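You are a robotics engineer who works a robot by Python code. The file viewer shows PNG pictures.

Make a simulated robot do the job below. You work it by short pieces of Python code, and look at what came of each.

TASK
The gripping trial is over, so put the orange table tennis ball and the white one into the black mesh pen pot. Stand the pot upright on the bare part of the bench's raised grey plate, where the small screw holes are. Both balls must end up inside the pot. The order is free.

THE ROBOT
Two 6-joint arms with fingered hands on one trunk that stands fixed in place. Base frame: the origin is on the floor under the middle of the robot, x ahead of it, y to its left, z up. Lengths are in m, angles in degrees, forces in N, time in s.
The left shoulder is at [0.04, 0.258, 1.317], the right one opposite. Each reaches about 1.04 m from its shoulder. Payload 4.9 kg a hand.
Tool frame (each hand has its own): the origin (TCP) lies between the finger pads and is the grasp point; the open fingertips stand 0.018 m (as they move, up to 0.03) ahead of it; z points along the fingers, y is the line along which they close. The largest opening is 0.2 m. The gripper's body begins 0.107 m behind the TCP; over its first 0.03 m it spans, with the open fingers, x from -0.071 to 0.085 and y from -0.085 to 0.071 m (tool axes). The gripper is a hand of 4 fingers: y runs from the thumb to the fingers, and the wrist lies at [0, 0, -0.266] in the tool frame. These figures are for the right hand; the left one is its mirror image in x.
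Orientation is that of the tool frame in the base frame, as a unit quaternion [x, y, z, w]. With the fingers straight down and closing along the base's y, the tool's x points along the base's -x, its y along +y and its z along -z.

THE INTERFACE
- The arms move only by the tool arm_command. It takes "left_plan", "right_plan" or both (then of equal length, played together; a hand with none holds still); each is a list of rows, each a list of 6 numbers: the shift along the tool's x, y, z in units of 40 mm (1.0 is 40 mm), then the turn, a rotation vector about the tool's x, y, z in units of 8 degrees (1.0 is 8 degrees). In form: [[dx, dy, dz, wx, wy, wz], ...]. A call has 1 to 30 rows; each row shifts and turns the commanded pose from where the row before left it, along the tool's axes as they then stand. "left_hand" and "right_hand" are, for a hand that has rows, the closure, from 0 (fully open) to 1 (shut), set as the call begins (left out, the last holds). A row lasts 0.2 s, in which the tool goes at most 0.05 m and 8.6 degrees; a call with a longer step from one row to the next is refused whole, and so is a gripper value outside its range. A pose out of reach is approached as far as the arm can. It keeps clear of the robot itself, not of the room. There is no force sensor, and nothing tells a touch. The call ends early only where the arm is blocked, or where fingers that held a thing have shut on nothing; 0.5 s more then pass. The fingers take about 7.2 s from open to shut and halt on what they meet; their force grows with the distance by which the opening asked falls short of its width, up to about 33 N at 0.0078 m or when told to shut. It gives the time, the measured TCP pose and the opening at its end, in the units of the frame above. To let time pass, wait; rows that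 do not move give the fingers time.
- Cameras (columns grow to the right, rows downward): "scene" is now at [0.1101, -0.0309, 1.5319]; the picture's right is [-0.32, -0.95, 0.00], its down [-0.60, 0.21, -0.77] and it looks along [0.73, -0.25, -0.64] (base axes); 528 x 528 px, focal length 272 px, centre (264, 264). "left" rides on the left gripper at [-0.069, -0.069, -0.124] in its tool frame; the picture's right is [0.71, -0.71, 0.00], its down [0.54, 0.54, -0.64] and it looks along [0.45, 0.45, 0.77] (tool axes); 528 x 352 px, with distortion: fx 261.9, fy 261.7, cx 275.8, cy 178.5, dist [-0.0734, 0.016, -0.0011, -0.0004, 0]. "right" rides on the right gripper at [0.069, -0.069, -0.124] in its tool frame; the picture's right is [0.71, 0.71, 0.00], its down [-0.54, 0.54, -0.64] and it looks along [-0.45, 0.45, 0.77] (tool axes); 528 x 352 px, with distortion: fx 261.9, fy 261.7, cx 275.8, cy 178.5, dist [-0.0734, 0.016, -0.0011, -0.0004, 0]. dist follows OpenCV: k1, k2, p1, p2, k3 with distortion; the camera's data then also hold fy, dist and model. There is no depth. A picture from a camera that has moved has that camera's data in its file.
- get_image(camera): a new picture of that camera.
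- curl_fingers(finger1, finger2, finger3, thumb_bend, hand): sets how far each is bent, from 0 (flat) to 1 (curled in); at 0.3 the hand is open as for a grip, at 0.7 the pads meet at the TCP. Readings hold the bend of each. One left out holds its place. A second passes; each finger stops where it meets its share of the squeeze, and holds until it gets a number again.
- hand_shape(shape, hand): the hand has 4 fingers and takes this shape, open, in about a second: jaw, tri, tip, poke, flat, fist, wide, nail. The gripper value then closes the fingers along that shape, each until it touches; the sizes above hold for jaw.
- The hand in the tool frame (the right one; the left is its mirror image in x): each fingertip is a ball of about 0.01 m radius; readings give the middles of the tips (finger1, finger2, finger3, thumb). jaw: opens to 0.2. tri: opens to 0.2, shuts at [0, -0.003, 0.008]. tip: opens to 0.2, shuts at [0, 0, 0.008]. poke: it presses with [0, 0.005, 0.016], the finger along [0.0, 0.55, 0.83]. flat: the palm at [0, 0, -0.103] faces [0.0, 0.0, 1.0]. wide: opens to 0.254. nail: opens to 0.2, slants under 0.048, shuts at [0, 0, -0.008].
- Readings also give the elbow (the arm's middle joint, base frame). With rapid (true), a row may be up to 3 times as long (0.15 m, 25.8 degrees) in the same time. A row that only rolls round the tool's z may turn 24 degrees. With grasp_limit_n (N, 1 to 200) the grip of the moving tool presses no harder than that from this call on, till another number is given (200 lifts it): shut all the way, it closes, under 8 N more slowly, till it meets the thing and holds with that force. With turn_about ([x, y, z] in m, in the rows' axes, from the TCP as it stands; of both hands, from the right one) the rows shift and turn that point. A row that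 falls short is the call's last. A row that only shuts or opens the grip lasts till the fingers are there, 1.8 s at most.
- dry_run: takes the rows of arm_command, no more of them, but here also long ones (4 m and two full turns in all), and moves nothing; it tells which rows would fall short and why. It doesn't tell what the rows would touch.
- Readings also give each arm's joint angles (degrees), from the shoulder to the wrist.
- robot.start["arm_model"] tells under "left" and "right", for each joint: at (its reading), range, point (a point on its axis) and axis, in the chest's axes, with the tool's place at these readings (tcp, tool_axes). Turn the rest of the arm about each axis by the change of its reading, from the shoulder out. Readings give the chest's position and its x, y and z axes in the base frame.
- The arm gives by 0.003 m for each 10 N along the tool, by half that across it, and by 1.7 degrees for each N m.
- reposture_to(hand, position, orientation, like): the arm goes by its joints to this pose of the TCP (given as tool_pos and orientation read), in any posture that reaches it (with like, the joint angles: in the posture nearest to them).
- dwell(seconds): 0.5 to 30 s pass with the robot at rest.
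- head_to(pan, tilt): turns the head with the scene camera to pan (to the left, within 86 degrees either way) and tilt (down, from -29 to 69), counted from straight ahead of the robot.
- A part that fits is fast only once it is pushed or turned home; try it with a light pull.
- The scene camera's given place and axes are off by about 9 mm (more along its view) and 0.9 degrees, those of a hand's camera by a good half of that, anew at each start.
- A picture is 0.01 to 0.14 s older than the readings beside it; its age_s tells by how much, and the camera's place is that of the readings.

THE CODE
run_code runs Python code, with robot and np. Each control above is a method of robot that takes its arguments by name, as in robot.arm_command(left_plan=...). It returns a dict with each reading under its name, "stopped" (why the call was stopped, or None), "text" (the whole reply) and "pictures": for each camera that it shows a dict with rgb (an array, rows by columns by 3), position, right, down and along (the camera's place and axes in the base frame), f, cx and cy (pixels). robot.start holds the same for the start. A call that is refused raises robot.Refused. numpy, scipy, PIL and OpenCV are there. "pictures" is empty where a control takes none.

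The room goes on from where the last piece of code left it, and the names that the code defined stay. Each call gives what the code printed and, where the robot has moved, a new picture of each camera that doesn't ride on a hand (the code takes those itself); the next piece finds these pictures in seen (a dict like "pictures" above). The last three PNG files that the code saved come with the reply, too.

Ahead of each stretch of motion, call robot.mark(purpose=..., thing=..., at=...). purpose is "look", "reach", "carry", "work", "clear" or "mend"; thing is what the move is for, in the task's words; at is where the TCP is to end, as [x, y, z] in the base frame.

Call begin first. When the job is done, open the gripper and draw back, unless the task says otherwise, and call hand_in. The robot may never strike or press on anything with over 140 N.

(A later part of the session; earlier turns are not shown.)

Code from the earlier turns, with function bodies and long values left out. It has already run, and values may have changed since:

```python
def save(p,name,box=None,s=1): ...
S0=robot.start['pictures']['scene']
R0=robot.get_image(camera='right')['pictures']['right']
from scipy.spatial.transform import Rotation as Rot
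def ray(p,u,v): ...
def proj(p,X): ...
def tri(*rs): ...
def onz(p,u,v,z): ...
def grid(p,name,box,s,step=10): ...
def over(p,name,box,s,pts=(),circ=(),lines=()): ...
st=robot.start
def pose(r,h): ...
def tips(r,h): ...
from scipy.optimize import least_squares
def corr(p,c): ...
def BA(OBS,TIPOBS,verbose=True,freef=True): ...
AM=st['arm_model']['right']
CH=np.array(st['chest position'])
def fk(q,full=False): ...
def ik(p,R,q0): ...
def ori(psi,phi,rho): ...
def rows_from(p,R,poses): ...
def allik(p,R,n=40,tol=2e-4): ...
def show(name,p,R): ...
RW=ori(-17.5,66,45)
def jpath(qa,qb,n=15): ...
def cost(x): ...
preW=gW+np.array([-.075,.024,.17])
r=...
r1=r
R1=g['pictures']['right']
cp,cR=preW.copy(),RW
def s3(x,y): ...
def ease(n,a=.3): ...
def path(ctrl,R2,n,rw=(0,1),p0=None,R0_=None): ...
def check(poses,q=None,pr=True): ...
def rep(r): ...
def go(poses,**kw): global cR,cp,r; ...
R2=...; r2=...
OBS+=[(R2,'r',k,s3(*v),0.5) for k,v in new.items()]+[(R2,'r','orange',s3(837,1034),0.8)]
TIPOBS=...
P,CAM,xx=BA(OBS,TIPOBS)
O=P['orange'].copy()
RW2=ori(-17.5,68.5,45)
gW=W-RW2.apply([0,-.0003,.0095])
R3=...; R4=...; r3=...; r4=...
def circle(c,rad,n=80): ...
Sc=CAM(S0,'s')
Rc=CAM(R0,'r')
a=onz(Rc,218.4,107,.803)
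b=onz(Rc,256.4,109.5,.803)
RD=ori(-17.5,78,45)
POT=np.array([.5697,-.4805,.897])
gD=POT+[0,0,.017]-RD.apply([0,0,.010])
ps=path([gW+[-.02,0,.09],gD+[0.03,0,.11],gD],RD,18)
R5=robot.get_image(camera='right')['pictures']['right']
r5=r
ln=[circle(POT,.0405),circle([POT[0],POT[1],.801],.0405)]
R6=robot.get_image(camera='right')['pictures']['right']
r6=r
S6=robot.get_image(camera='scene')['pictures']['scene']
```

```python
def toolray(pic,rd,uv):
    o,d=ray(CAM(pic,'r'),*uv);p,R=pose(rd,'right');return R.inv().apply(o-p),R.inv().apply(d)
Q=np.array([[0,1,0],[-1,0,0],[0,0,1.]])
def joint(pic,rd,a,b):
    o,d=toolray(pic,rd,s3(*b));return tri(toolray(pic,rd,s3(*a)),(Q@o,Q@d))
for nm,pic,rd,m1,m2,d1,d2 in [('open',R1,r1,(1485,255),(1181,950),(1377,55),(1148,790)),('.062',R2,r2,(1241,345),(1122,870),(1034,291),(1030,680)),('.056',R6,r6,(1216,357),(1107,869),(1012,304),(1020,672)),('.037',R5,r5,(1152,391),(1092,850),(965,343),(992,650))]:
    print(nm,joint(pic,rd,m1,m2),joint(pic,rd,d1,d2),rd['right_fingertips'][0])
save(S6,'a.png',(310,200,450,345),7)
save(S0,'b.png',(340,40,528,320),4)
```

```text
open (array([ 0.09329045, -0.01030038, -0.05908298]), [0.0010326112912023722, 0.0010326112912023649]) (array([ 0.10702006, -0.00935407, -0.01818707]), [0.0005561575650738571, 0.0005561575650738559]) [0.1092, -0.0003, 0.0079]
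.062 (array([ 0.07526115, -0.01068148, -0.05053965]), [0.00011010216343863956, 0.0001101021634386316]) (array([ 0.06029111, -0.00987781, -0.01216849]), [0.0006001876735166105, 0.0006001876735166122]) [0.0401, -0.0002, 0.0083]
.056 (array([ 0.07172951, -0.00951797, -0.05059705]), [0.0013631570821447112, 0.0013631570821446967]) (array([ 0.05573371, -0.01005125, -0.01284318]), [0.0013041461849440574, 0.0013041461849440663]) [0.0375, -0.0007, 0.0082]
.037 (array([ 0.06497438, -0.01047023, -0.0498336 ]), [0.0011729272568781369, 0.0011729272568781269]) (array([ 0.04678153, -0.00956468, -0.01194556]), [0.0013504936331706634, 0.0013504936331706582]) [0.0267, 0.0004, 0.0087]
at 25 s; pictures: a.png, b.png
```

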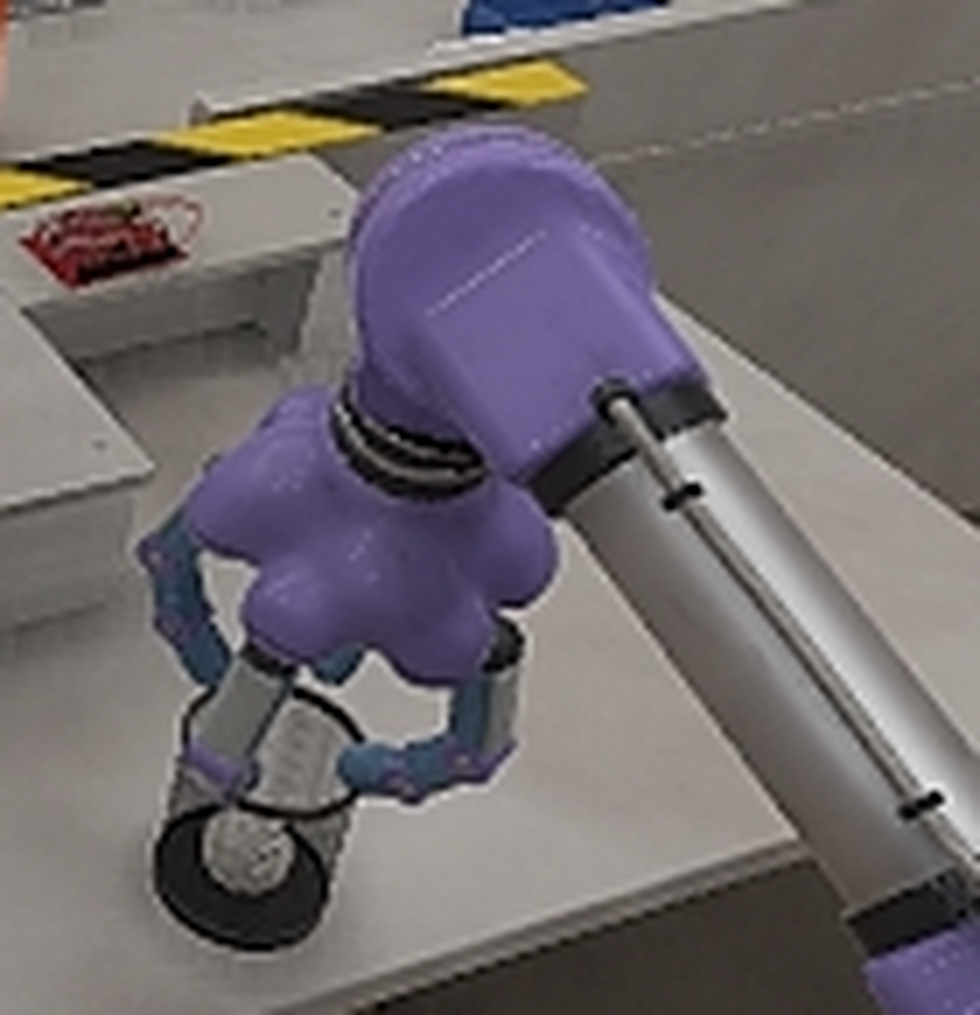

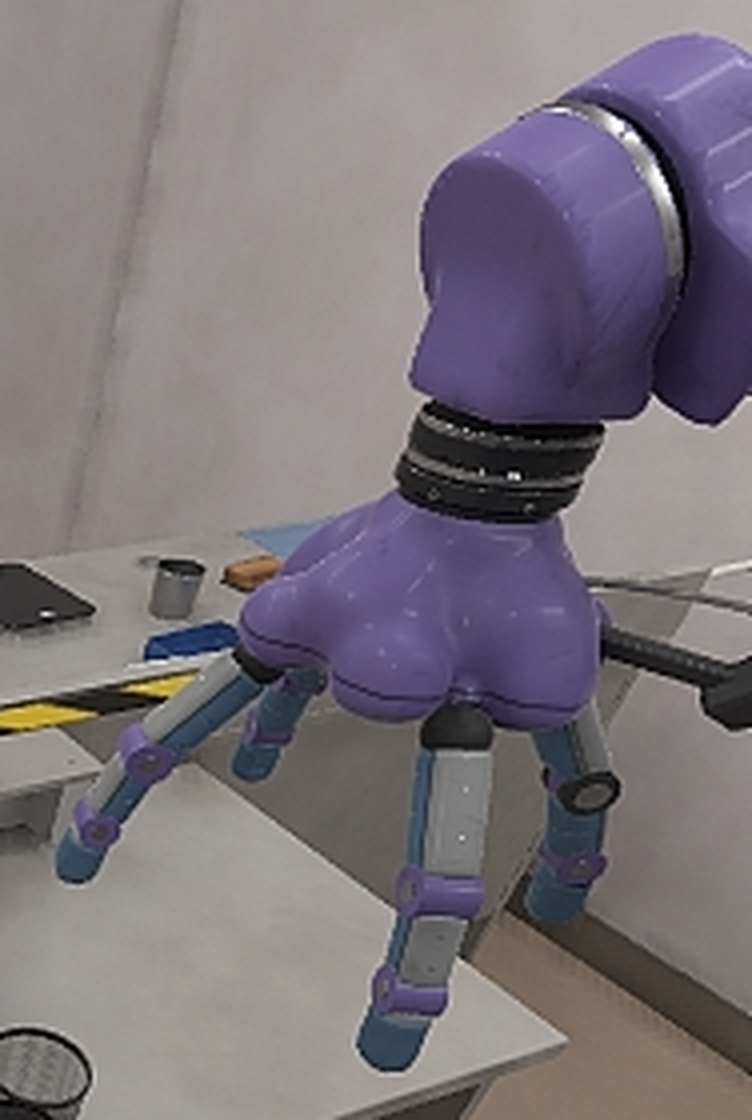

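```python
PZ=0.9010
def hand_spheres(rs):
    S=[]
    for d,rr in zip([(1,0),(0,1),(-1,0),(0,-1)],rs):
        d=np.array(d,float)
        dj=(np.interp(rr,[.027,.04,.11],[.047,.059,.107]),np.interp(rr,[.027,.04,.11],[-.012,-.0125,-.018]))
        mj=(np.interp(rr,[.027,.04,.11],[.065,.074,.093]),np.interp(rr,[.027,.04,.11],[-.05,-.0505,-.059]))
        ch=[(rr,.008,.01),(*dj,.012),(*mj,.013),(.058,-.11,.013)]
        for a,b in zip(ch[:-1],ch[1:]):
            for t in (0,.5): 
                c=np.array(a)*(1-t)+np.array(b)*t;S.append([*(d*c[0]),c[1],c[2]])
    for a in np.arange(0,360,22.5): S.append([.055*np.cos(np.radians(a)),.055*np.sin(np.radians(a)),-.125,.023])
    S.append([.075,-.075,-.135,.03]);S.append([0,0,-.266,.075])
    return np.array(S)
def clear(p,R,rs,pot=None):
    S=hand_spheres(rs);X=p+R.apply(S[:,:3]);pot=POT if pot is None else pot
    lo_=np.array([.715,-.53,.8]);hi_=np.array([1.07,-.01,PZ])
    dpl=(np.linalg.norm(np.maximum(0,np.maximum(lo_-X,X-hi_)),axis=1)-S[:,3]).min()
    dp=(np.hypot(np.maximum(0,np.linalg.norm(X[:,:2]-pot[:2],axis=1)-.041),np.maximum(0,X[:,2]-pot[2]))-S[:,3]).min()
    do=(np.linalg.norm(X-O,axis=1)-.02-S[:,3]).min()
    return np.round([dpl,dp,do],4)
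SH=CH+AM['point'][1];v=O-SH;psiO=np.degrees(np.arctan2(v[1],v[0]));print(psiO,np.degrees(np.arctan2(-v[2],np.hypot(*v[:2]))))
for phi in (19,21,23,24,25,26,27):
    RO=ori(psiO,phi,45);gO=O+[0,0,.002]-RO.apply([.02,.02,.008])
    fw=np.array([np.cos(np.radians(psiO)),np.sin(np.radians(psiO)),0])
    preO=gO-.04*fw+[0,0,.025]
    ps=path([cp+[0.01,0.01,.10],preO-.10*fw+[0,0,.06],preO],RO,20,rw=(0.03,.95))
    ps2=path([gO],RO,6,p0=preO,R0_=RO)
    print(phi,gO.round(4),'wrist dist',np.linalg.norm(gO+RO.apply([0,0,-.266])-SH).round(4),clear(gO,RO,[.046]*4),clear(gO,RO,[.04]*4))
    print(robot.dry_run(right_plan=rows_from(cp,cR,ps+ps2))['text'])
```

```text
11.955525368624858 22.225379255357137
19 [ 0.9864 -0.0583  0.9533] wrist dist 0.7679 [0.0023 0.3184 0.0026] [ 0.0049  0.3184 -0.0016]
every row is in reach
right fingertips at the last pose, as now bent (base frame): [[0.991, -0.084, 0.926], [0.979, -0.032, 0.925], [0.996, -0.029, 0.975], [1.007, -0.08, 0.975]]
21 [ 0.9874 -0.0581  0.9532] wrist dist 0.7688 [0.0032 0.324  0.0026] [ 0.0057  0.324  -0.0016]
every row is in reach
right fingertips at the last pose, as now bent (base frame): [[0.991, -0.083, 0.926], [0.979, -0.031, 0.925], [0.998, -0.028, 0.975], [1.009, -0.079, 0.975]]
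23 [ 0.9884 -0.0579  0.9531] wrist dist 0.7701 [0.0041 0.3298 0.0026] [ 0.0066  0.3298 -0.0016]
every row is in reach
right fingertips at the last pose, as now bent (base frame): [[0.991, -0.083, 0.926], [0.98, -0.032, 0.925], [1.0, -0.028, 0.974], [1.011, -0.079, 0.974]]
24 [ 0.9889 -0.0578  0.953 ] wrist dist 0.7709 [0.0045 0.3328 0.0026] [ 0.007   0.3328 -0.0016]
every row is in reach
right fingertips at the last pose, as now bent (base frame): [[0.991, -0.083, 0.926], [0.979, -0.032, 0.925], [1.001, -0.028, 0.974], [1.011, -0.079, 0.974]]
25 [ 0.9894 -0.0577  0.9529] wrist dist 0.7719 [0.005  0.3358 0.0026] [ 0.0074  0.3358 -0.0016]
every row is in reach
right fingertips at the last pose, as now bent (base frame): [[0.991, -0.084, 0.926], [0.979, -0.032, 0.925], [1.001, -0.028, 0.973], [1.012, -0.079, 0.973]]
26 [ 0.9899 -0.0576  0.9528] wrist dist 0.7729 [0.0054 0.3389 0.0026] [ 0.0078  0.3389 -0.0016]
every row is in reach
right fingertips at the last pose, as now bent (base frame): [[0.991, -0.084, 0.926], [0.98, -0.032, 0.925], [1.002, -0.028, 0.973], [1.013, -0.079, 0.973]]
27 [ 0.9904 -0.0575  0.9527] wrist dist 0.7741 [0.0059 0.3421 0.0026] [ 0.0083  0.3421 -0.0016]
every row is in reach
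right fingertips at the last pose, as now bent (base frame): [[0.991, -0.084, 0.926], [0.98, -0.032, 0.925], [1.004, -0.028, 0.972], [1.014, -0.079, 0.972]]
at 25 s; pictures: scene
```

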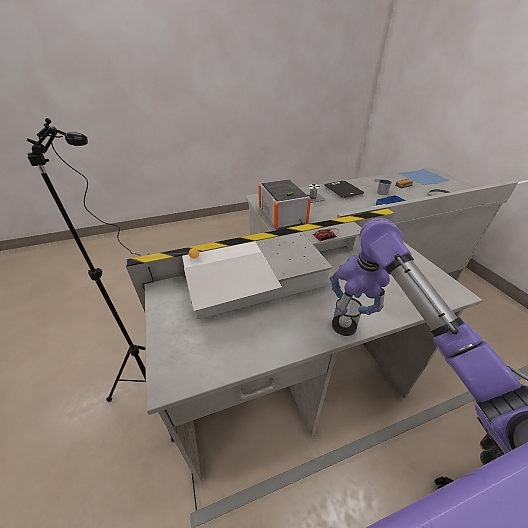

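```python
RO=ori(psiO,22,45);gO=O+[0,0,.002]-RO.apply([.02,.02,.008])
preO=gO-.035*fw+[0,0,.022]
ps=path([cp+[0.01,0.01,.12],preO-.10*fw+[0,0,.07],preO],RO,24,rw=(0.03,.97))
cl=np.array([clear(p,R,[.048]*4) for p,R in ps]);print(cl.min(0),cl[:6,1])
if check(ps) and cl[:,0].min()>.015 and cl[2:,1].min()>.01:
    robot.mark(purpose='reach',thing='orange table tennis ball',at=[float(v) for v in gO])
    go(ps,right_hand=0.61)
    R7=robot.get_image(camera='right')['pictures']['right'];r7=r
    S7=robot.get_image(camera='scene')['pictures']['scene']
    T=tips(r,'right');over(CAM(R7,'r'),'a.png',(0,0,528,352),3,[],[(O,.02)]+[(t,.01) for t in T])
    over(CAM(S7,'s'),'b.png',(160,210,260,310),9,[],[(O,.02)]+[(t,.01) for t in T])
```

```text
[0.0248 0.0066 0.0237] [0.0066 0.0156 0.0295 0.0442 0.0569 0.0669]
0 [ 0.568 -0.479  0.927] [  14.   40.    0.  103.   84. -130.  -64.] 0.0
4 [ 0.6   -0.438  0.98 ] [  23.   31.    0.  103.   87. -145.  -55.] 0.0
8 [ 0.675 -0.341  1.013] [  28.   14.    0.  104.   61. -133.  -73.] 0.0
12 [ 0.758 -0.241  1.022] [  26.   -1.    0.  101.   32.  -99. -103.] 0.0
16 [ 0.845 -0.145  1.015] [  28.  -10.    0.   87.   17.  -63. -126.] 0.0
20 [ 0.929 -0.076  0.99 ] [  39.  -13.    0.   60.    9.  -38. -136.] 0.0
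23 [ 0.954 -0.065  0.975] [  44.  -12.    0.   49.    7.  -30. -136.] 0.0
max joint step 9.4 max step 0.033 5.3
every row is in reach
right fingertips at the last pose, as now bent (base frame): [[0.956, -0.09, 0.948], [0.945, -0.039, 0.948], [0.965, -0.035, 0.997], [0.976, -0.086, 0.997]]
stopped None clock 29.9
  right_tool_pos [0.9527, -0.064, 0.9767]
  right_orientation [-0.396, 0.729, -0.159, 0.535]
  right_width 0.0783
  right_shape jaw
  right_bend [0.55, 0.54, 0.55, 0.54]
  right_fingertips [[0.0478, 0.0, 0.008], [0.0001, 0.0484, 0.008], [-0.0478, 0.0005, 0.0081], [-0.0004, -0.0491, 0.0079]]
  right_joint angles [44.2, -12.5, 0.0, 49.5, 6.9, -31.0, -135.6]
  right_elbow [0.3189, -0.1751, 1.0778]
  err mm [-1.   1.2  1.6] deg [-0.09  0.12  0.03]
["right joints allow a turn about the tool's z of: [310.0, -30.0]"]
at 30 s; pictures: scene, a.png, b.png
```

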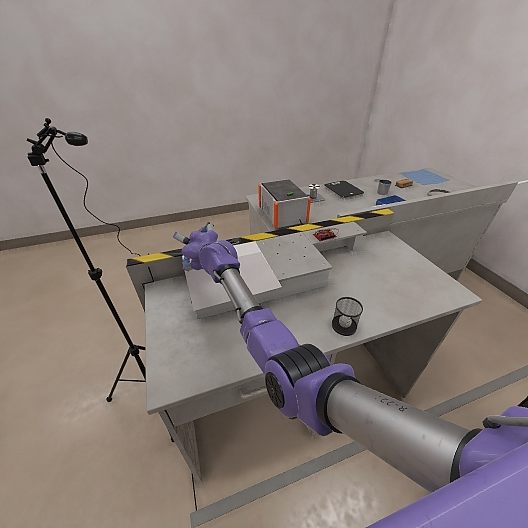

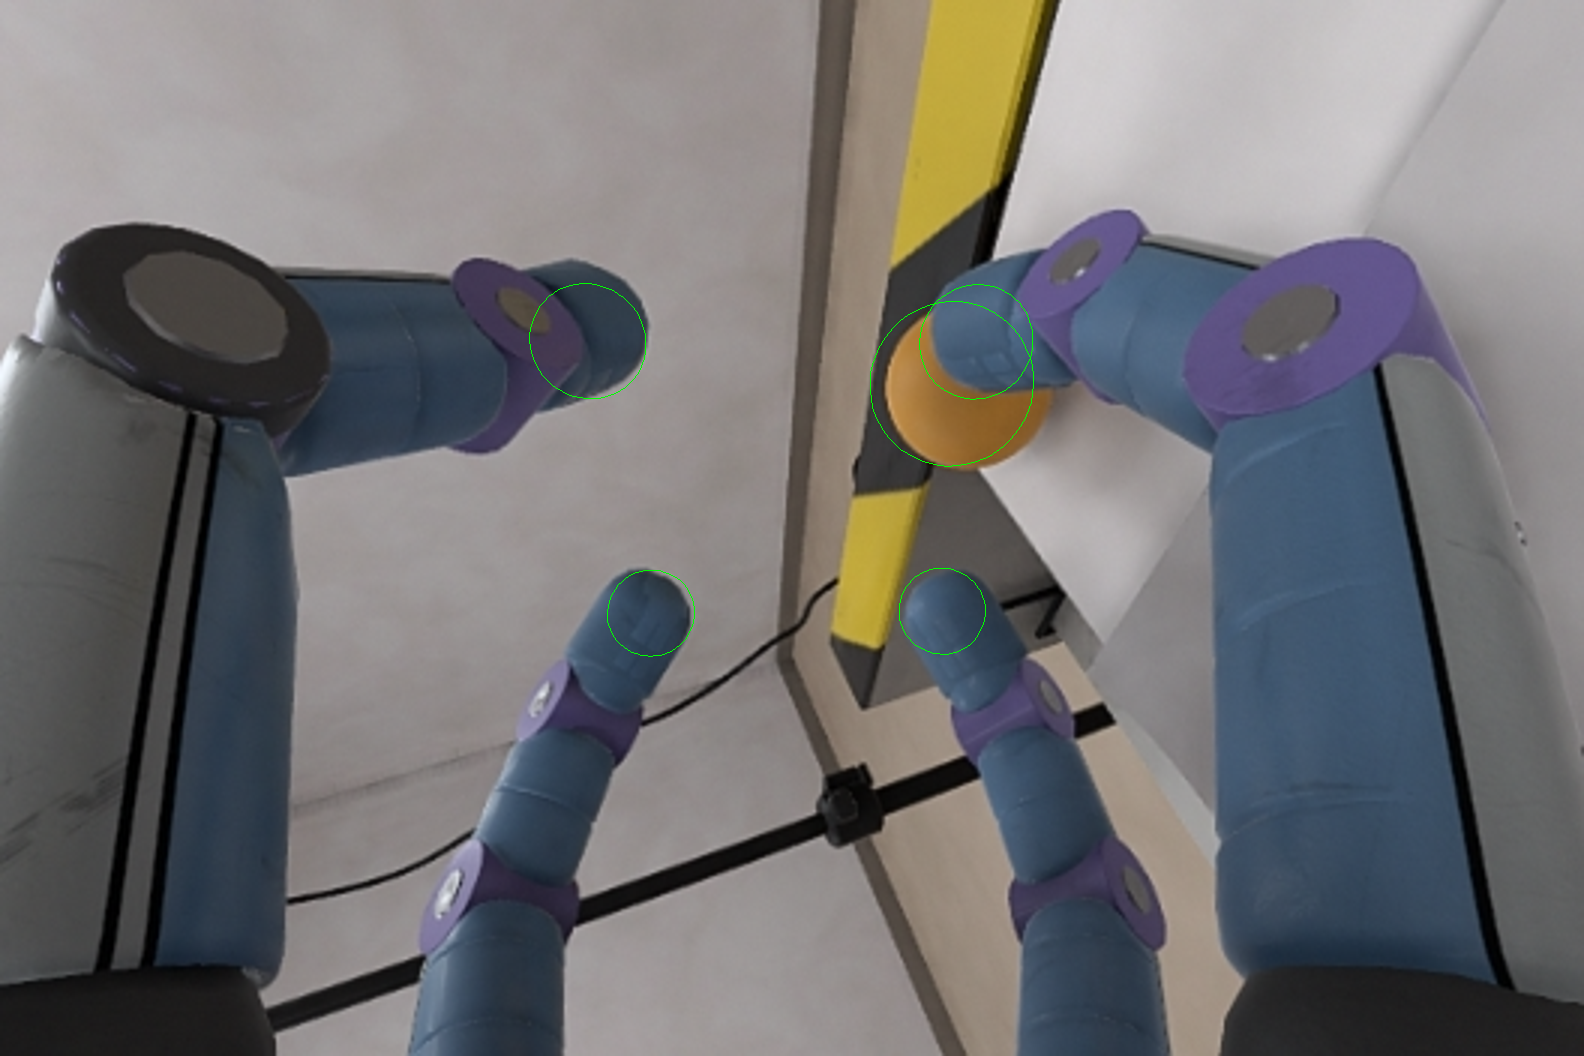

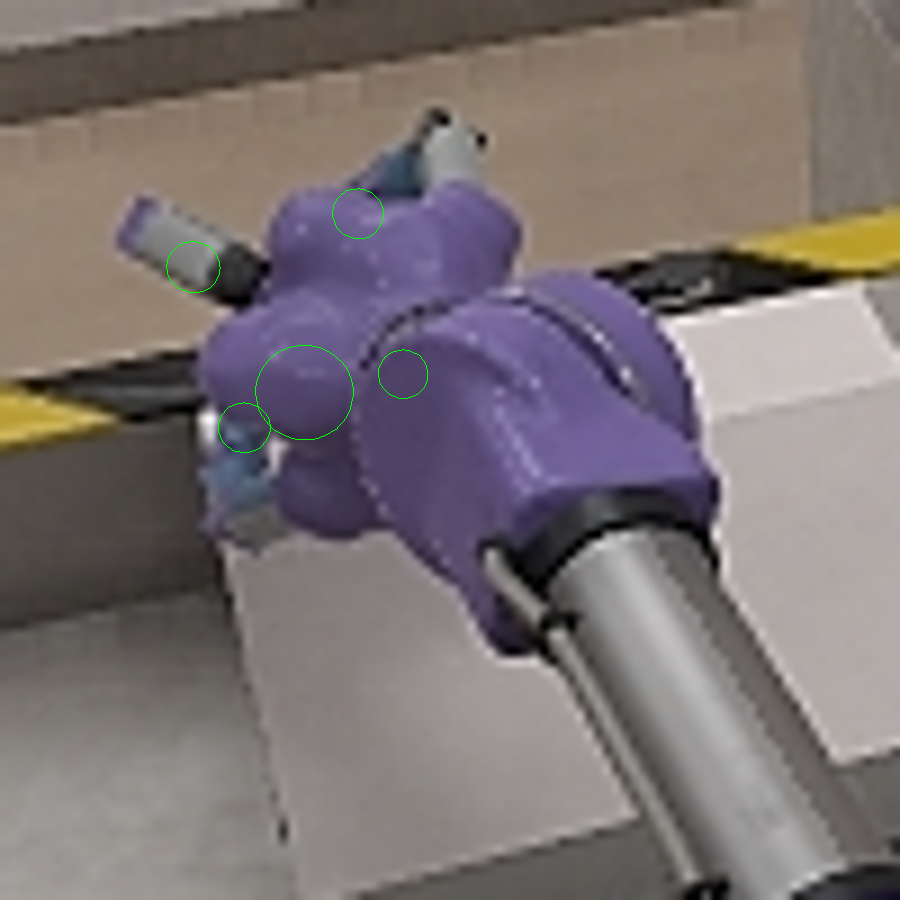

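```python
for pic,rd in [(R0,st),(R1,r1),(R2,r2),(R3,r3),(R4,r4),(R5,r5),(R6,r6),(R7,r7)]:
    p,R=pose(rd,'right');pf,Rf=fk(np.array(rd['right_joint angles']))
    print(R.inv().apply(pic['position']-p).round(4),R.inv().apply(pic['along']).round(4),R.inv().apply(pic['right']).round(4),'fk-',((pf-p)*1e3).round(1))
from scipy.ndimage import map_coordinates
def ballfit(pic,c,X0,rad=.02,amin=0,amax=360):
    cam=CAM(pic,c);im=pic['rgb'].astype(float);F=(im[...,0]-im[...,2])
    uv=proj(cam,X0)[0];rp=cam['f']*rad/((X0-cam['position'])@cam['along']);E=[]
    for a in np.radians(np.arange(amin,amax,4)):
        t=np.arange(.6*rp,1.45*rp,.1);u=uv[0]+t*np.cos(a);v=uv[1]+t*np.sin(a)
        f=map_coordinates(F,[v,u],order=1)
        g=np.convolve(np.gradient(f),np.ones(11)/11,'same');i=np.argmin(g)
        a_,b_=f[max(i-20,0)],f[min(i+20,len(f)-1)]
        if a_-b_<25: continue
        j=max(i-20,0)+np.argmax(f[max(i-20,0):]<(a_+b_)/2);E.append((u[j],v[j]))
    E=np.array(E);D=np.array([ray(cam,*e)[1] for e in E]);o=cam['position']
    so=least_squares(lambda X:(np.linalg.norm(np.cross(X-o,D),axis=1)-rad)/.0003,X0,loss='cauchy')
    return so.x,E,np.sort(np.abs(so.fun))[len(E)//2]
cam7=CAM(R7,'r');o,d=ray(cam7,*s3(970,387));X0=o+d*np.linalg.norm(O-o)
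X,E,m=ballfit(R7,'r',X0,amin=10,amax=230);print(X,X-O,len(E),m,np.linalg.norm(X-o))
p,R=pose(r7,'right');print('tool',R.inv().apply(X-p))
over(cam7,'a.png',(270,70,400,230),7,[],[(X,.02)]+[(t,.01) for t in tips(r7,'right')])
g=robot.get_image(camera='right');R7b=g['pictures']['right'];print({k:v for k,v in g.items() if k.startswith('right_')});print(ballfit(R7b,'r',X0,amin=10,amax=230)[0])
over(CAM(R7b,'r'),'b.png',(270,70,400,230),7,[],[(X,.02)]+[(t,.01) for t in tips(r7,'right')])
```

```text
[ 0.0708 -0.0683 -0.1221] [-0.4543  0.4547  0.766 ] [7.076e-01 7.066e-01 1.000e-04] fk- [-1.  -0.2 -0.9]
[ 0.0694 -0.0693 -0.1228] [-0.4553  0.4546  0.7656] [ 7.065e-01  7.076e-01 -1.000e-04] fk- [ 0.1 -0.8  0.5]
[ 0.0694 -0.0686 -0.1234] [-0.4552  0.455   0.7654] [ 7.067e-01  7.075e-01 -4.000e-04] fk- [ 0.2 -0.  -0.4]
[ 0.0693 -0.0693 -0.1223] [-0.4525  0.4551  0.7669] [ 7.086e-01  7.056e-01 -7.000e-04] fk- [-0.3 -1.8 -0.9]
[ 0.0694 -0.0692 -0.1224] [-0.4526  0.4547  0.767 ] [ 7.083e-01  7.059e-01 -5.000e-04] fk- [-0.4 -1.6 -1.2]
[ 0.0682 -0.0689 -0.1238] [-0.4537  0.456   0.7658] [ 0.708   0.7061 -0.0009] fk- [0.7 0.  0.6]
[ 0.0681 -0.0687 -0.124 ] [-0.4531  0.4548  0.7668] [ 0.7085  0.7057 -0.    ] fk- [0.6 0.5 0.2]
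[ 0.0716 -0.069  -0.1242] [-0.4537  0.4545  0.7666] [ 0.7064  0.7078 -0.0016] fk- [-0.4 -1.6 -0.8]
[ 0.98170922 -0.05994701  0.91912394] [-0.00310258 -0.00129125 -0.00279035] 55 0.21681298807369143 0.19747008331049937
tool [0.03134064 0.02851258 0.0487623 ]
{}
[ 0.98177991 -0.05988197  0.91909175]
at 30 s; pictures: a.png, b.png
```

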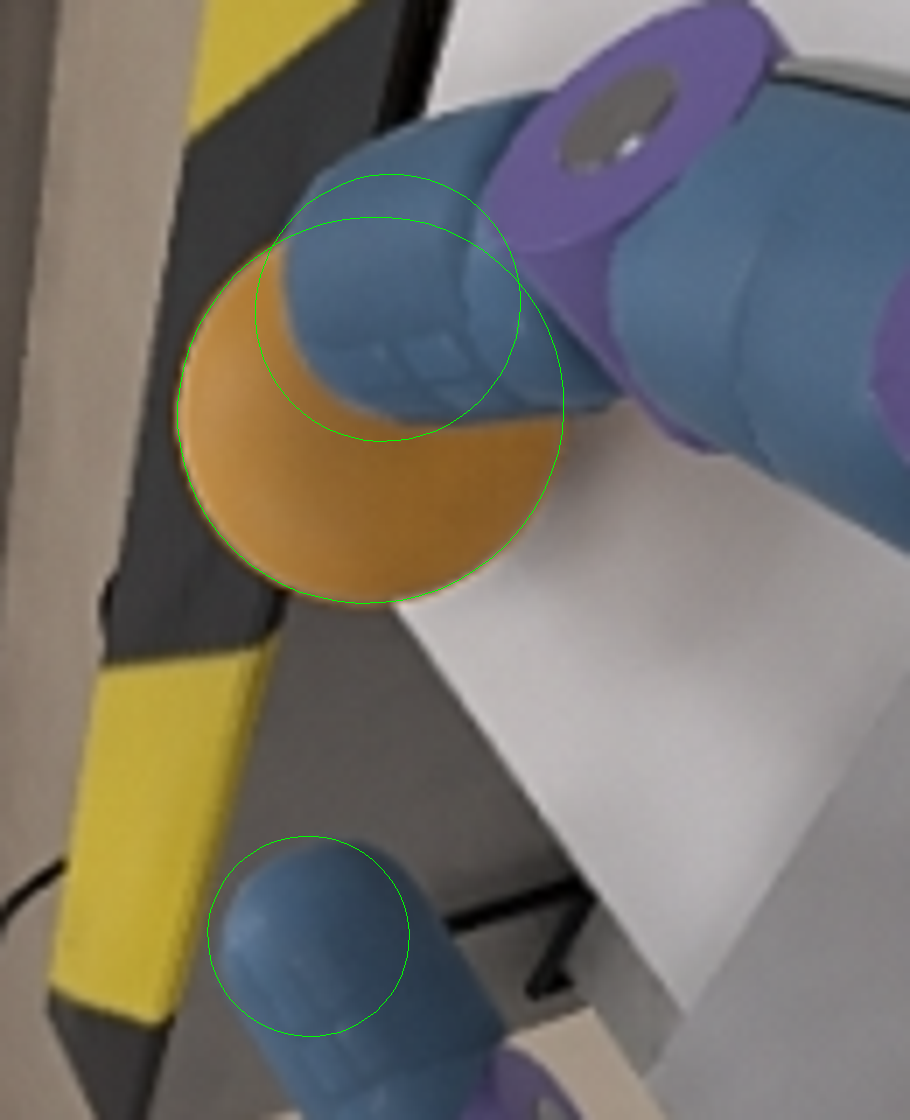

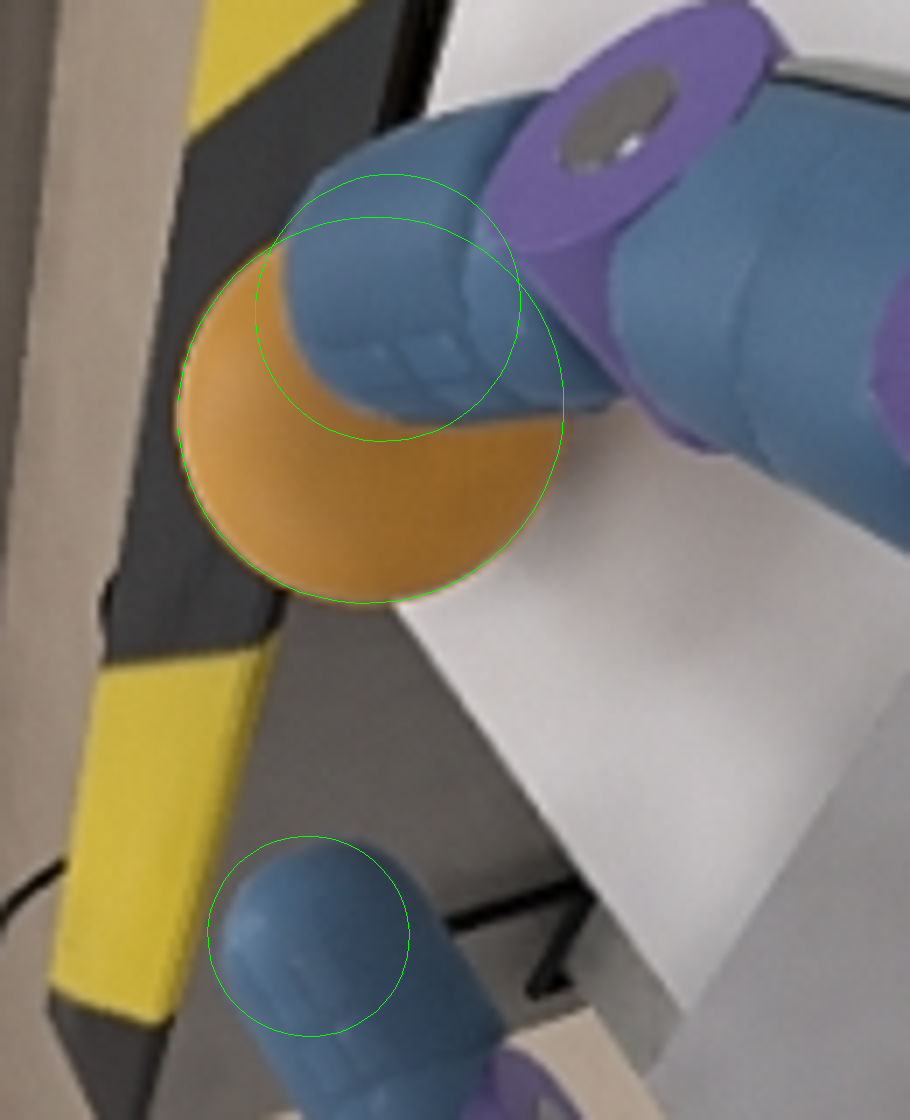

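```python
cpos=np.array([.0692,-.0692,-.1236]);crt=np.array([1,1,0])/2**.5;cal=np.array([-.4545,.4545,.766]);cal/=np.linalg.norm(cal);cdn=np.cross(cal,crt)
pre2=np.array([0.8336,-0.506,0.973])-np.array([-.1,.6,0])*1e-3
cmd={id(R0):None,id(R1):(preW,RW),id(R2):(pre2,RW),id(R3):(gW,RW2),id(R4):(gW,RW2),id(R5):(gD,RD),id(R6):(gD,RD),id(R7):(preO,RO)}
def fix(pic,rd,c):
    p,R=pose(rd,'right');pf,Rf=fk(np.array(rd['right_joint angles']))
    Rc_=Rot.from_matrix(np.c_[pic['right'],pic['down'],pic['along']]@np.c_[crt,cdn,cal].T)
    Rm=Rot.concatenate([R,Rc_]+([c[1]] if c else [])).mean()
    pm=np.mean([p,pf,pic['position']-Rm.apply(cpos)]+([c[0]]*2 if c else []),0)
    q=dict(pic);q['position']=pm+Rm.apply(cpos);q['right'],q['down'],q['along']=Rm.apply([crt,cdn,cal])
    d=dict(rd);d['right_tool_pos']=pm;d['right_orientation']=Rm.as_quat()
    return q,d
FX={id(pic):fix(pic,rd,cmd[id(pic)]) for pic,rd in [(R0,st),(R1,r1),(R2,r2),(R3,r3),(R4,r4),(R5,r5),(R6,r6),(R7,r7)]}
RDX={id(rd):FX[id(pic)][1] for pic,rd in [(R0,st),(R1,r1),(R2,r2),(R3,r3),(R4,r4),(R5,r5),(R6,r6),(R7,r7)]}
def s4(x,y): return (130+x/4-.5,70+y/4-.5)
O7=proj(cam7,X)[0]
OBSa=OBS+[(R7,'r','orange',tuple(O7),.8),(R3,'r','white',s4(546,360),.8),(R3,'r','h6',s4(404,414),.8),(R3,'r','h5',s4(273,521),.8),(R3,'r','h3',s4(572,787),.8),(R3,'r','s3',s4(341,796),.8)]
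TIPa=TIPOBS+[(R7,'r',r7,1,s3(947,612),1.2),(R7,'r',r7,2,s3(646,611),1.2),(R6,'r',r6,1,s3(915,586),1.2),(R6,'r',r6,2,s3(676,586),1.2)]
OBS2=[(FX[id(o[0])][0] if id(o[0]) in FX else o[0],)+o[1:] for o in OBSa]
TIP2=[(FX[id(o[0])][0] if id(o[0]) in FX else o[0],o[1],RDX[id(o[2])])+o[3:] for o in TIPa]
P,CAM,xx=BA(OBS2,TIP2)
R7f,r7f=FX[id(R7)]
X,E,m=ballfit(R7f,'r',P['orange'],amin=10,amax=230);print(X,P['orange'],'pose-cmd',r7f['right_tool_pos']-preO)
p,R=pose(r7f,'right');print('tool',R.inv().apply(X-p),R.inv().apply(P['orange']-p))
over(CAM(R7f,'r'),'a.png',(160,70,400,230),6,[],[(P['orange'],.02)]+[(t,.01) for t in tips(r7f,'right')])
R5f,r5f=FX[id(R5)];p,R=pose(r5f,'right')
over(CAM(R5f,'r'),'b.png',(160,70,400,230),6,[],[(p+R.apply([0,0,.0095]),.02)]+[(t,.01) for t in tips(r5f,'right')])
```

```text
cost 25.40018987181068 130
scene [ 9.   2.2 -3.1] [ 1.   -0.05  0.38] hand [ 4.5 -0.1  5.7] [0.16 0.52 0.19] [ 8.9890e-01  9.0000e-04 -2.0000e-04  2.0000e-04 -1.5601e+00 -2.4270e-01
 -9.0000e-04 -6.8570e-01 -7.1900e-02]
bot [ 0.569  -0.4808  0.8038] [2.1 1.2 4.3]
cab [ 0.4383  0.1563 -0.0006] [3.  3.4 4.6]
corner [ 0.7584 -0.5288  0.8989] [0.7 0.6 1.3]
disc [ 1.4741 -0.8275  0.884 ] [21.   8.1  8.9]
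h1 [ 0.8506 -0.4593  0.8989] [0.7 0.6 1.3]
h2 [ 0.8504 -0.3993  0.8989] [0.8 0.7 1.3]
h3 [ 0.9022 -0.3688  0.8988] [0.8 0.8 1.2]
h4 [ 0.9548 -0.3988  0.8988] [1.1 0.8 1.3]
h5 [ 0.9547 -0.4587  0.8988] [0.9 0.7 1.3]
h6 [ 0.9028 -0.489   0.8989] [0.8 0.6 1.3]
leg [ 5.333e-01 -4.385e-01  4.000e-04] [3.1 3.  4.8]
orange [ 0.9841 -0.0581  0.9181] [1.4 1.4 1.2]
paperb [ 1.0042 -0.3127  0.9039] [6.9 1.9 4.7]
paperc [ 0.7219 -0.3147  0.8966] [1.1 1.3 2.1]
paperl [ 0.7141 -0.0169  0.8957] [1.5 2.  1.9]
rim [ 0.569  -0.4808  0.8933] [2.1 1.1 3.7]
s1 [ 0.7831 -0.5099  0.8989] [0.7 0.6 1.3]
s2 [ 0.7819 -0.3446  0.8992] [0.6 0.7 1.2]
s3 [ 0.9922 -0.3427  0.8988] [1.  0.8 1.2]
s5 [ 0.9438 -0.7647  0.8996] [6.7 3.8 4.9]
strip [0.4366 0.1832 0.0015] [2.6 3.  4.4]
white [ 0.8541 -0.5127  0.9186] [0.9 0.6 1.6]
[('r', 2, [np.float64(-0.3), np.float64(-2.3)]), ('r', 3, [np.float64(-0.0), np.float64(-3.1)]), ('r', 0, [np.float64(-1.9), np.float64(-2.2)]), ('r', 0, [np.float64(-1.5), np.float64(-1.1)]), ('r', 3, [np.float64(-1.4), np.float64(-0.2)]), ('r', 2, [np.float64(1.2), np.float64(0.9)]), ('r', 1, [np.float64(-0.0), np.float64(2.7)]), ('r', 2, [np.float64(1.1), np.float64(-0.4)])]
[ 0.98351562 -0.05867525  0.91815892] [ 0.98405556 -0.05806744  0.9180727 ] pose-cmd [-8.41742516e-04  5.99042912e-05  5.01970356e-04]
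tool [0.02926838 0.02933378 0.05069741] [0.0288091  0.02955735 0.05133576]
at 30 s; pictures: a.png, b.png
```

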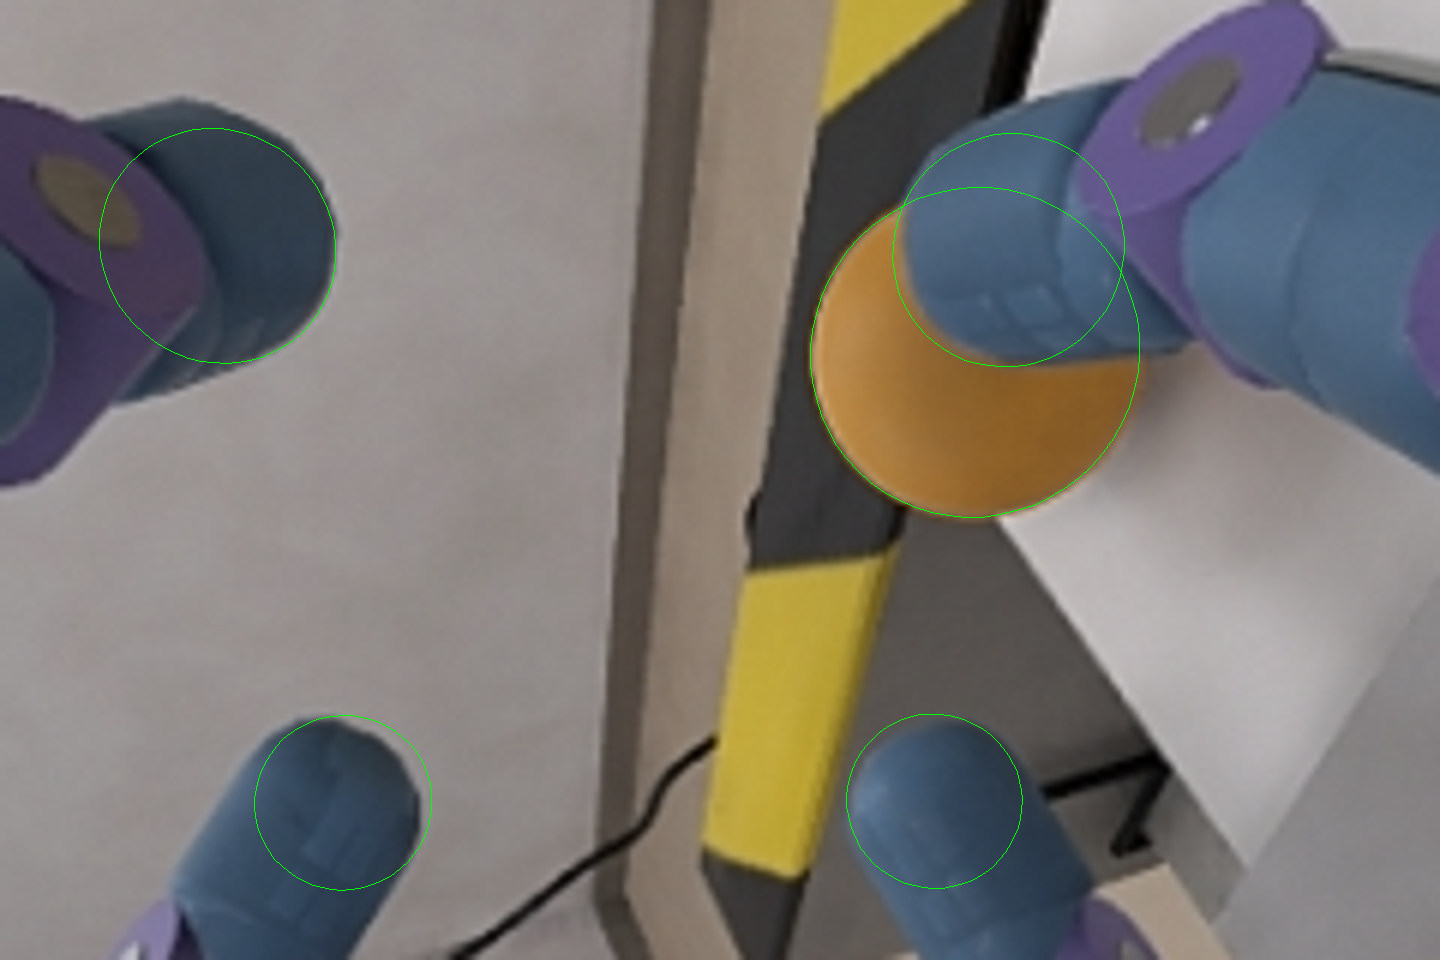

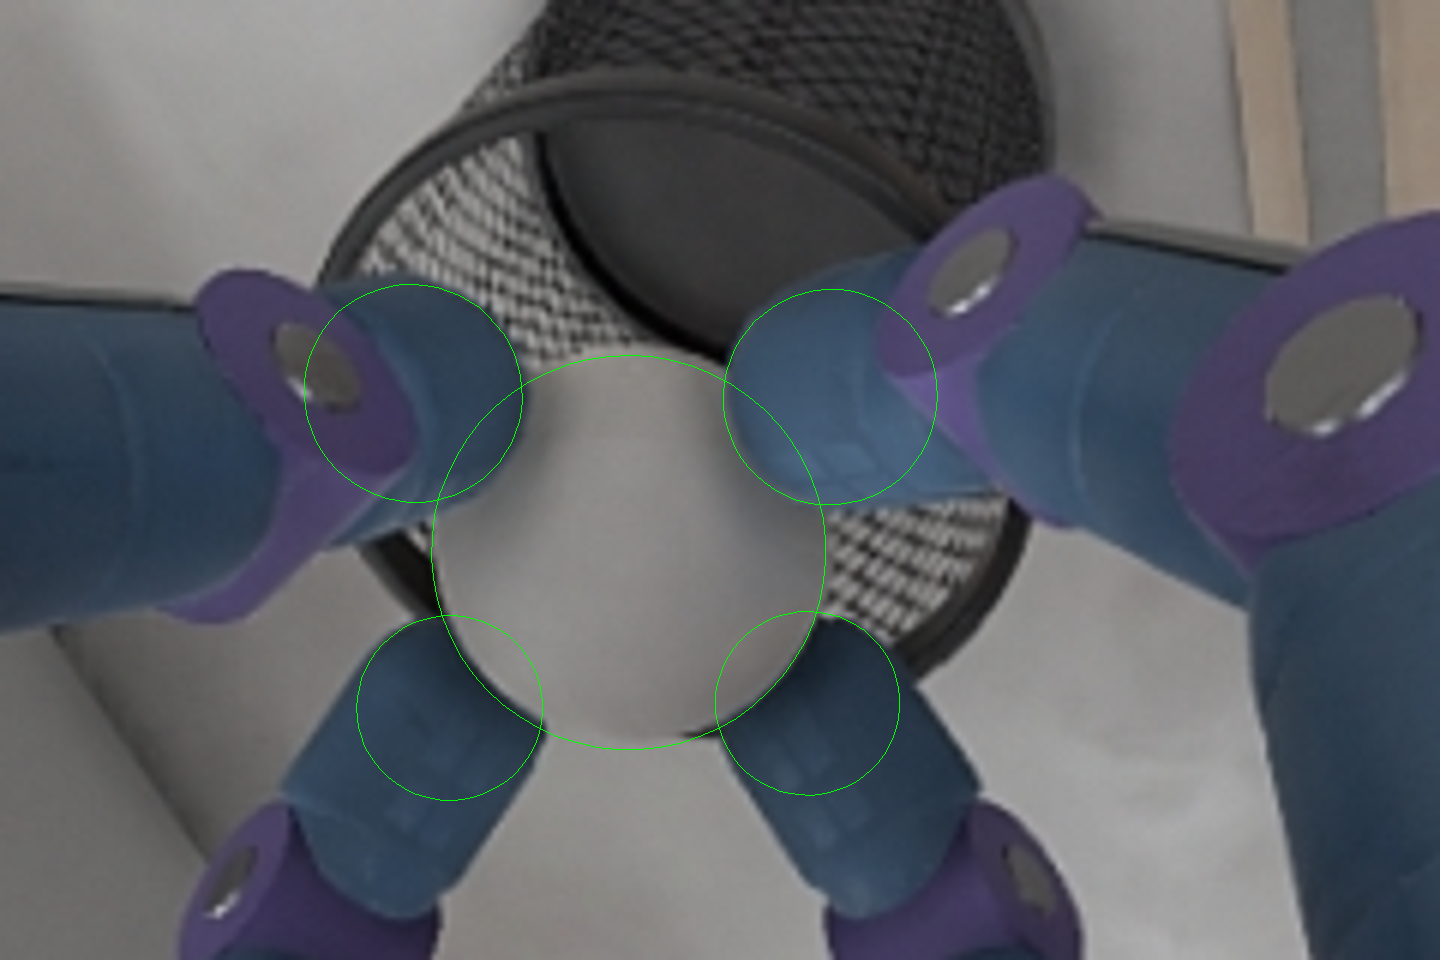

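```python
O=np.array([.9842,-.0584,.9182]);PZ=.8985
RO2=ori(psiO,23.5,45)
gO=O+[0,0,.0005]-RO2.apply([.0203,.0203,.007])
ps=path([gO-.012*fw+[0,0,.008],gO],RO2,8)
print(np.linalg.norm(gO+RO2.apply([0,0,-.266])-SH),np.array([clear(p,R,[.046]*4) for p,R in ps]))
if check(ps):
    robot.mark(purpose='reach',thing='orange table tennis ball',at=[float(v) for v in gO])
    go(ps,right_hand=0.64)
    R8=robot.get_image(camera='right')['pictures']['right'];r8=r
    R8f,r8f=fix(R8,r8,(cp,cR));p,R=pose(r8f,'right')
    X,E,m=ballfit(R8f,'r',O,amin=-20,amax=230);print(X,'tool',R.inv().apply(X-p),m,len(E))
    over(CAM(R8f,'r'),'a.png',(160,50,480,280),5,[],[(O,.02)]+[(t,.01) for t in tips(r8f,'right')])
```

```text
0.7727770400247159 [[0.0267 0.3182 0.0221]
 [0.0231 0.3195 0.0176]
 [0.0188 0.3211 0.0128]
 [0.0145 0.323  0.0086]
 [0.0103 0.3249 0.0054]
 [0.0062 0.3271 0.0033]
 [0.0028 0.329  0.0027]
 [0.0016 0.3298 0.0027]]
0 [ 0.955 -0.065  0.974] [  45.  -12.    0.   48.    7.  -30. -136.] 0.0
4 [ 0.977 -0.06   0.957] [  52.  -12.    0.   33.    4.  -22. -136.] 0.0
7 [ 0.989 -0.057  0.948] [  62.  -11.    0.   15.    1.  -12. -136.] 0.0
max joint step 7.2 max step 0.007 0.2
every row is in reach
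right fingertips at the last pose, as now bent (base frame): [[0.99, -0.091, 0.914], [0.975, -0.024, 0.913], [1.002, -0.019, 0.976], [1.017, -0.086, 0.977]]
stopped None clock 32.3
  right_tool_pos [0.9896, -0.0575, 0.9473]
  right_orientation [-0.399, 0.736, -0.155, 0.525]
  right_width 0.0719
  right_shape jaw
  right_bend [0.56, 0.56, 0.56, 0.56]
  right_fingertips [[0.0451, -0.0001, 0.0079], [0.0, 0.0461, 0.0087], [-0.045, -0.0002, 0.008], [0.0003, -0.0461, 0.0084]]
  right_joint angles [62.3, -11.4, 0.0, 14.0, 0.6, -12.0, -135.1]
  right_elbow [0.3779, -0.1848, 1.1745]
  err mm [ 0.5 -0.1 -0.5] deg [0.05 0.16 0.02]
["right joints allow a turn about the tool's z of: [310.0, -40.0]"]
[ 0.98281288 -0.05888873  0.91903234] tool [0.02043867 0.01991245 0.00543062] 0.12673561291454372 59
at 32 s; pictures: scene, a.png
```

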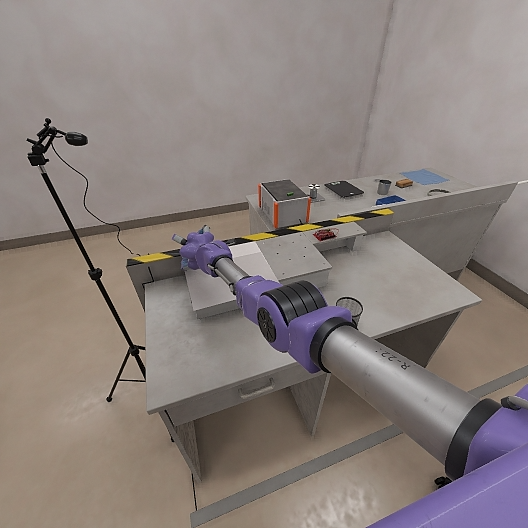

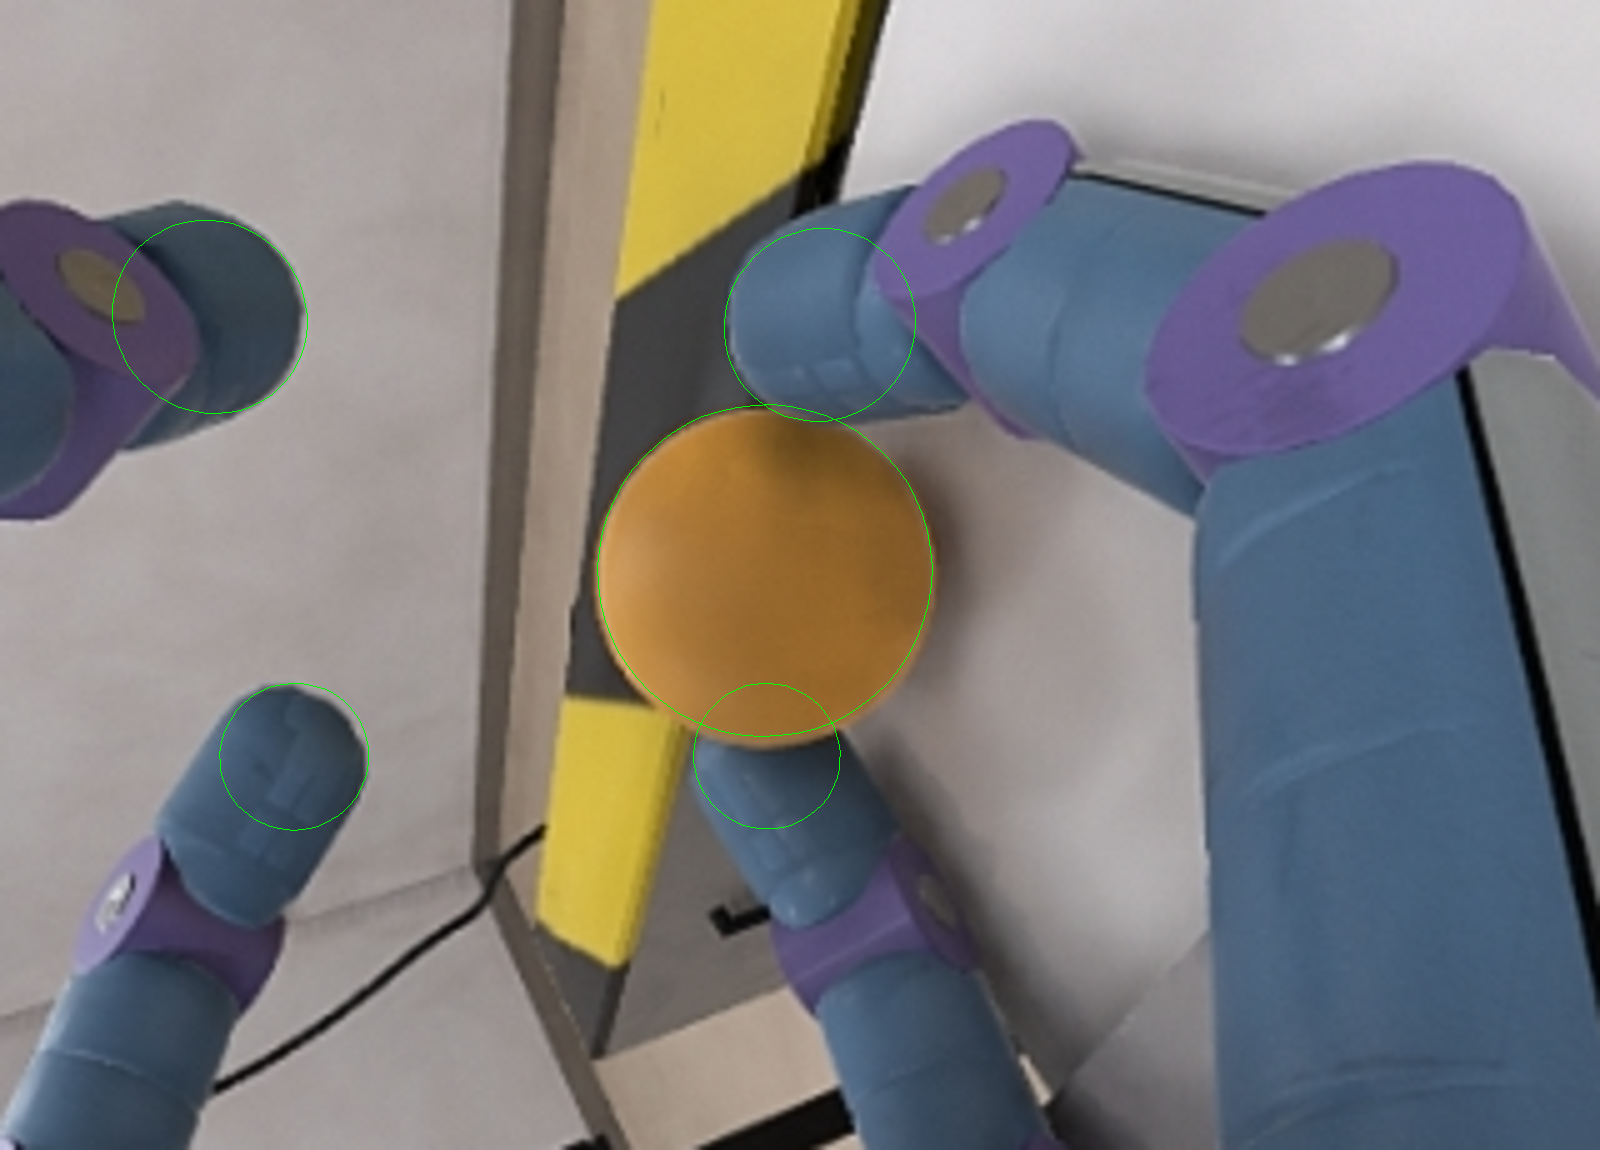

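```python
go([(cp,cR)]*2,right_hand=0.745)
def look(name='a.png',box=(160,50,480,280),s=5,ball=True,lines=()):
    pic=robot.get_image(camera='right')['pictures']['right']
    f,d=fix(pic,r,(cp,cR));p,R=pose(d,'right');c=[]
    if ball:
        X,E,m=ballfit(f,'r',p+R.apply([.02,.02,.006]),amin=-20,amax=230);print(X,'tool',R.inv().apply(X-p).round(4),m,len(E));c=[(X,.02)]
    over(CAM(f,'r'),name,box,s,[],c+[(t,.01) for t in tips(d,'right')],lines=lines)
    return f,d
R9,r9=look()
```

```text
stopped None clock 37.7
  right_tool_pos [0.9895, -0.0572, 0.947]
  right_orientation [-0.399, 0.736, -0.155, 0.525]
  right_width 0.0556
  right_shape jaw
  right_bend [0.6, 0.6, 0.63, 0.59]
  right_fingertips [[0.0355, -0.0031, 0.0062], [-0.0034, 0.0359, 0.007], [-0.0302, 0.0, 0.0049], [-0.0002, -0.0335, 0.0058]]
  right_joint angles [62.3, -11.4, 0.0, 13.9, 0.5, -12.0, -135.0]
  right_elbow [0.3809, -0.1828, 1.176]
  err mm [ 0.4  0.2 -0.8] deg [0.05 0.16 0.02]
["right joints allow a turn about the tool's z of: [310.0, -40.0]"]
[ 0.98527743 -0.05771988  0.92513496] tool [0.0151 0.0154 0.0054] 0.15808570476436024 59
at 38 s; pictures: scene, a.png
```

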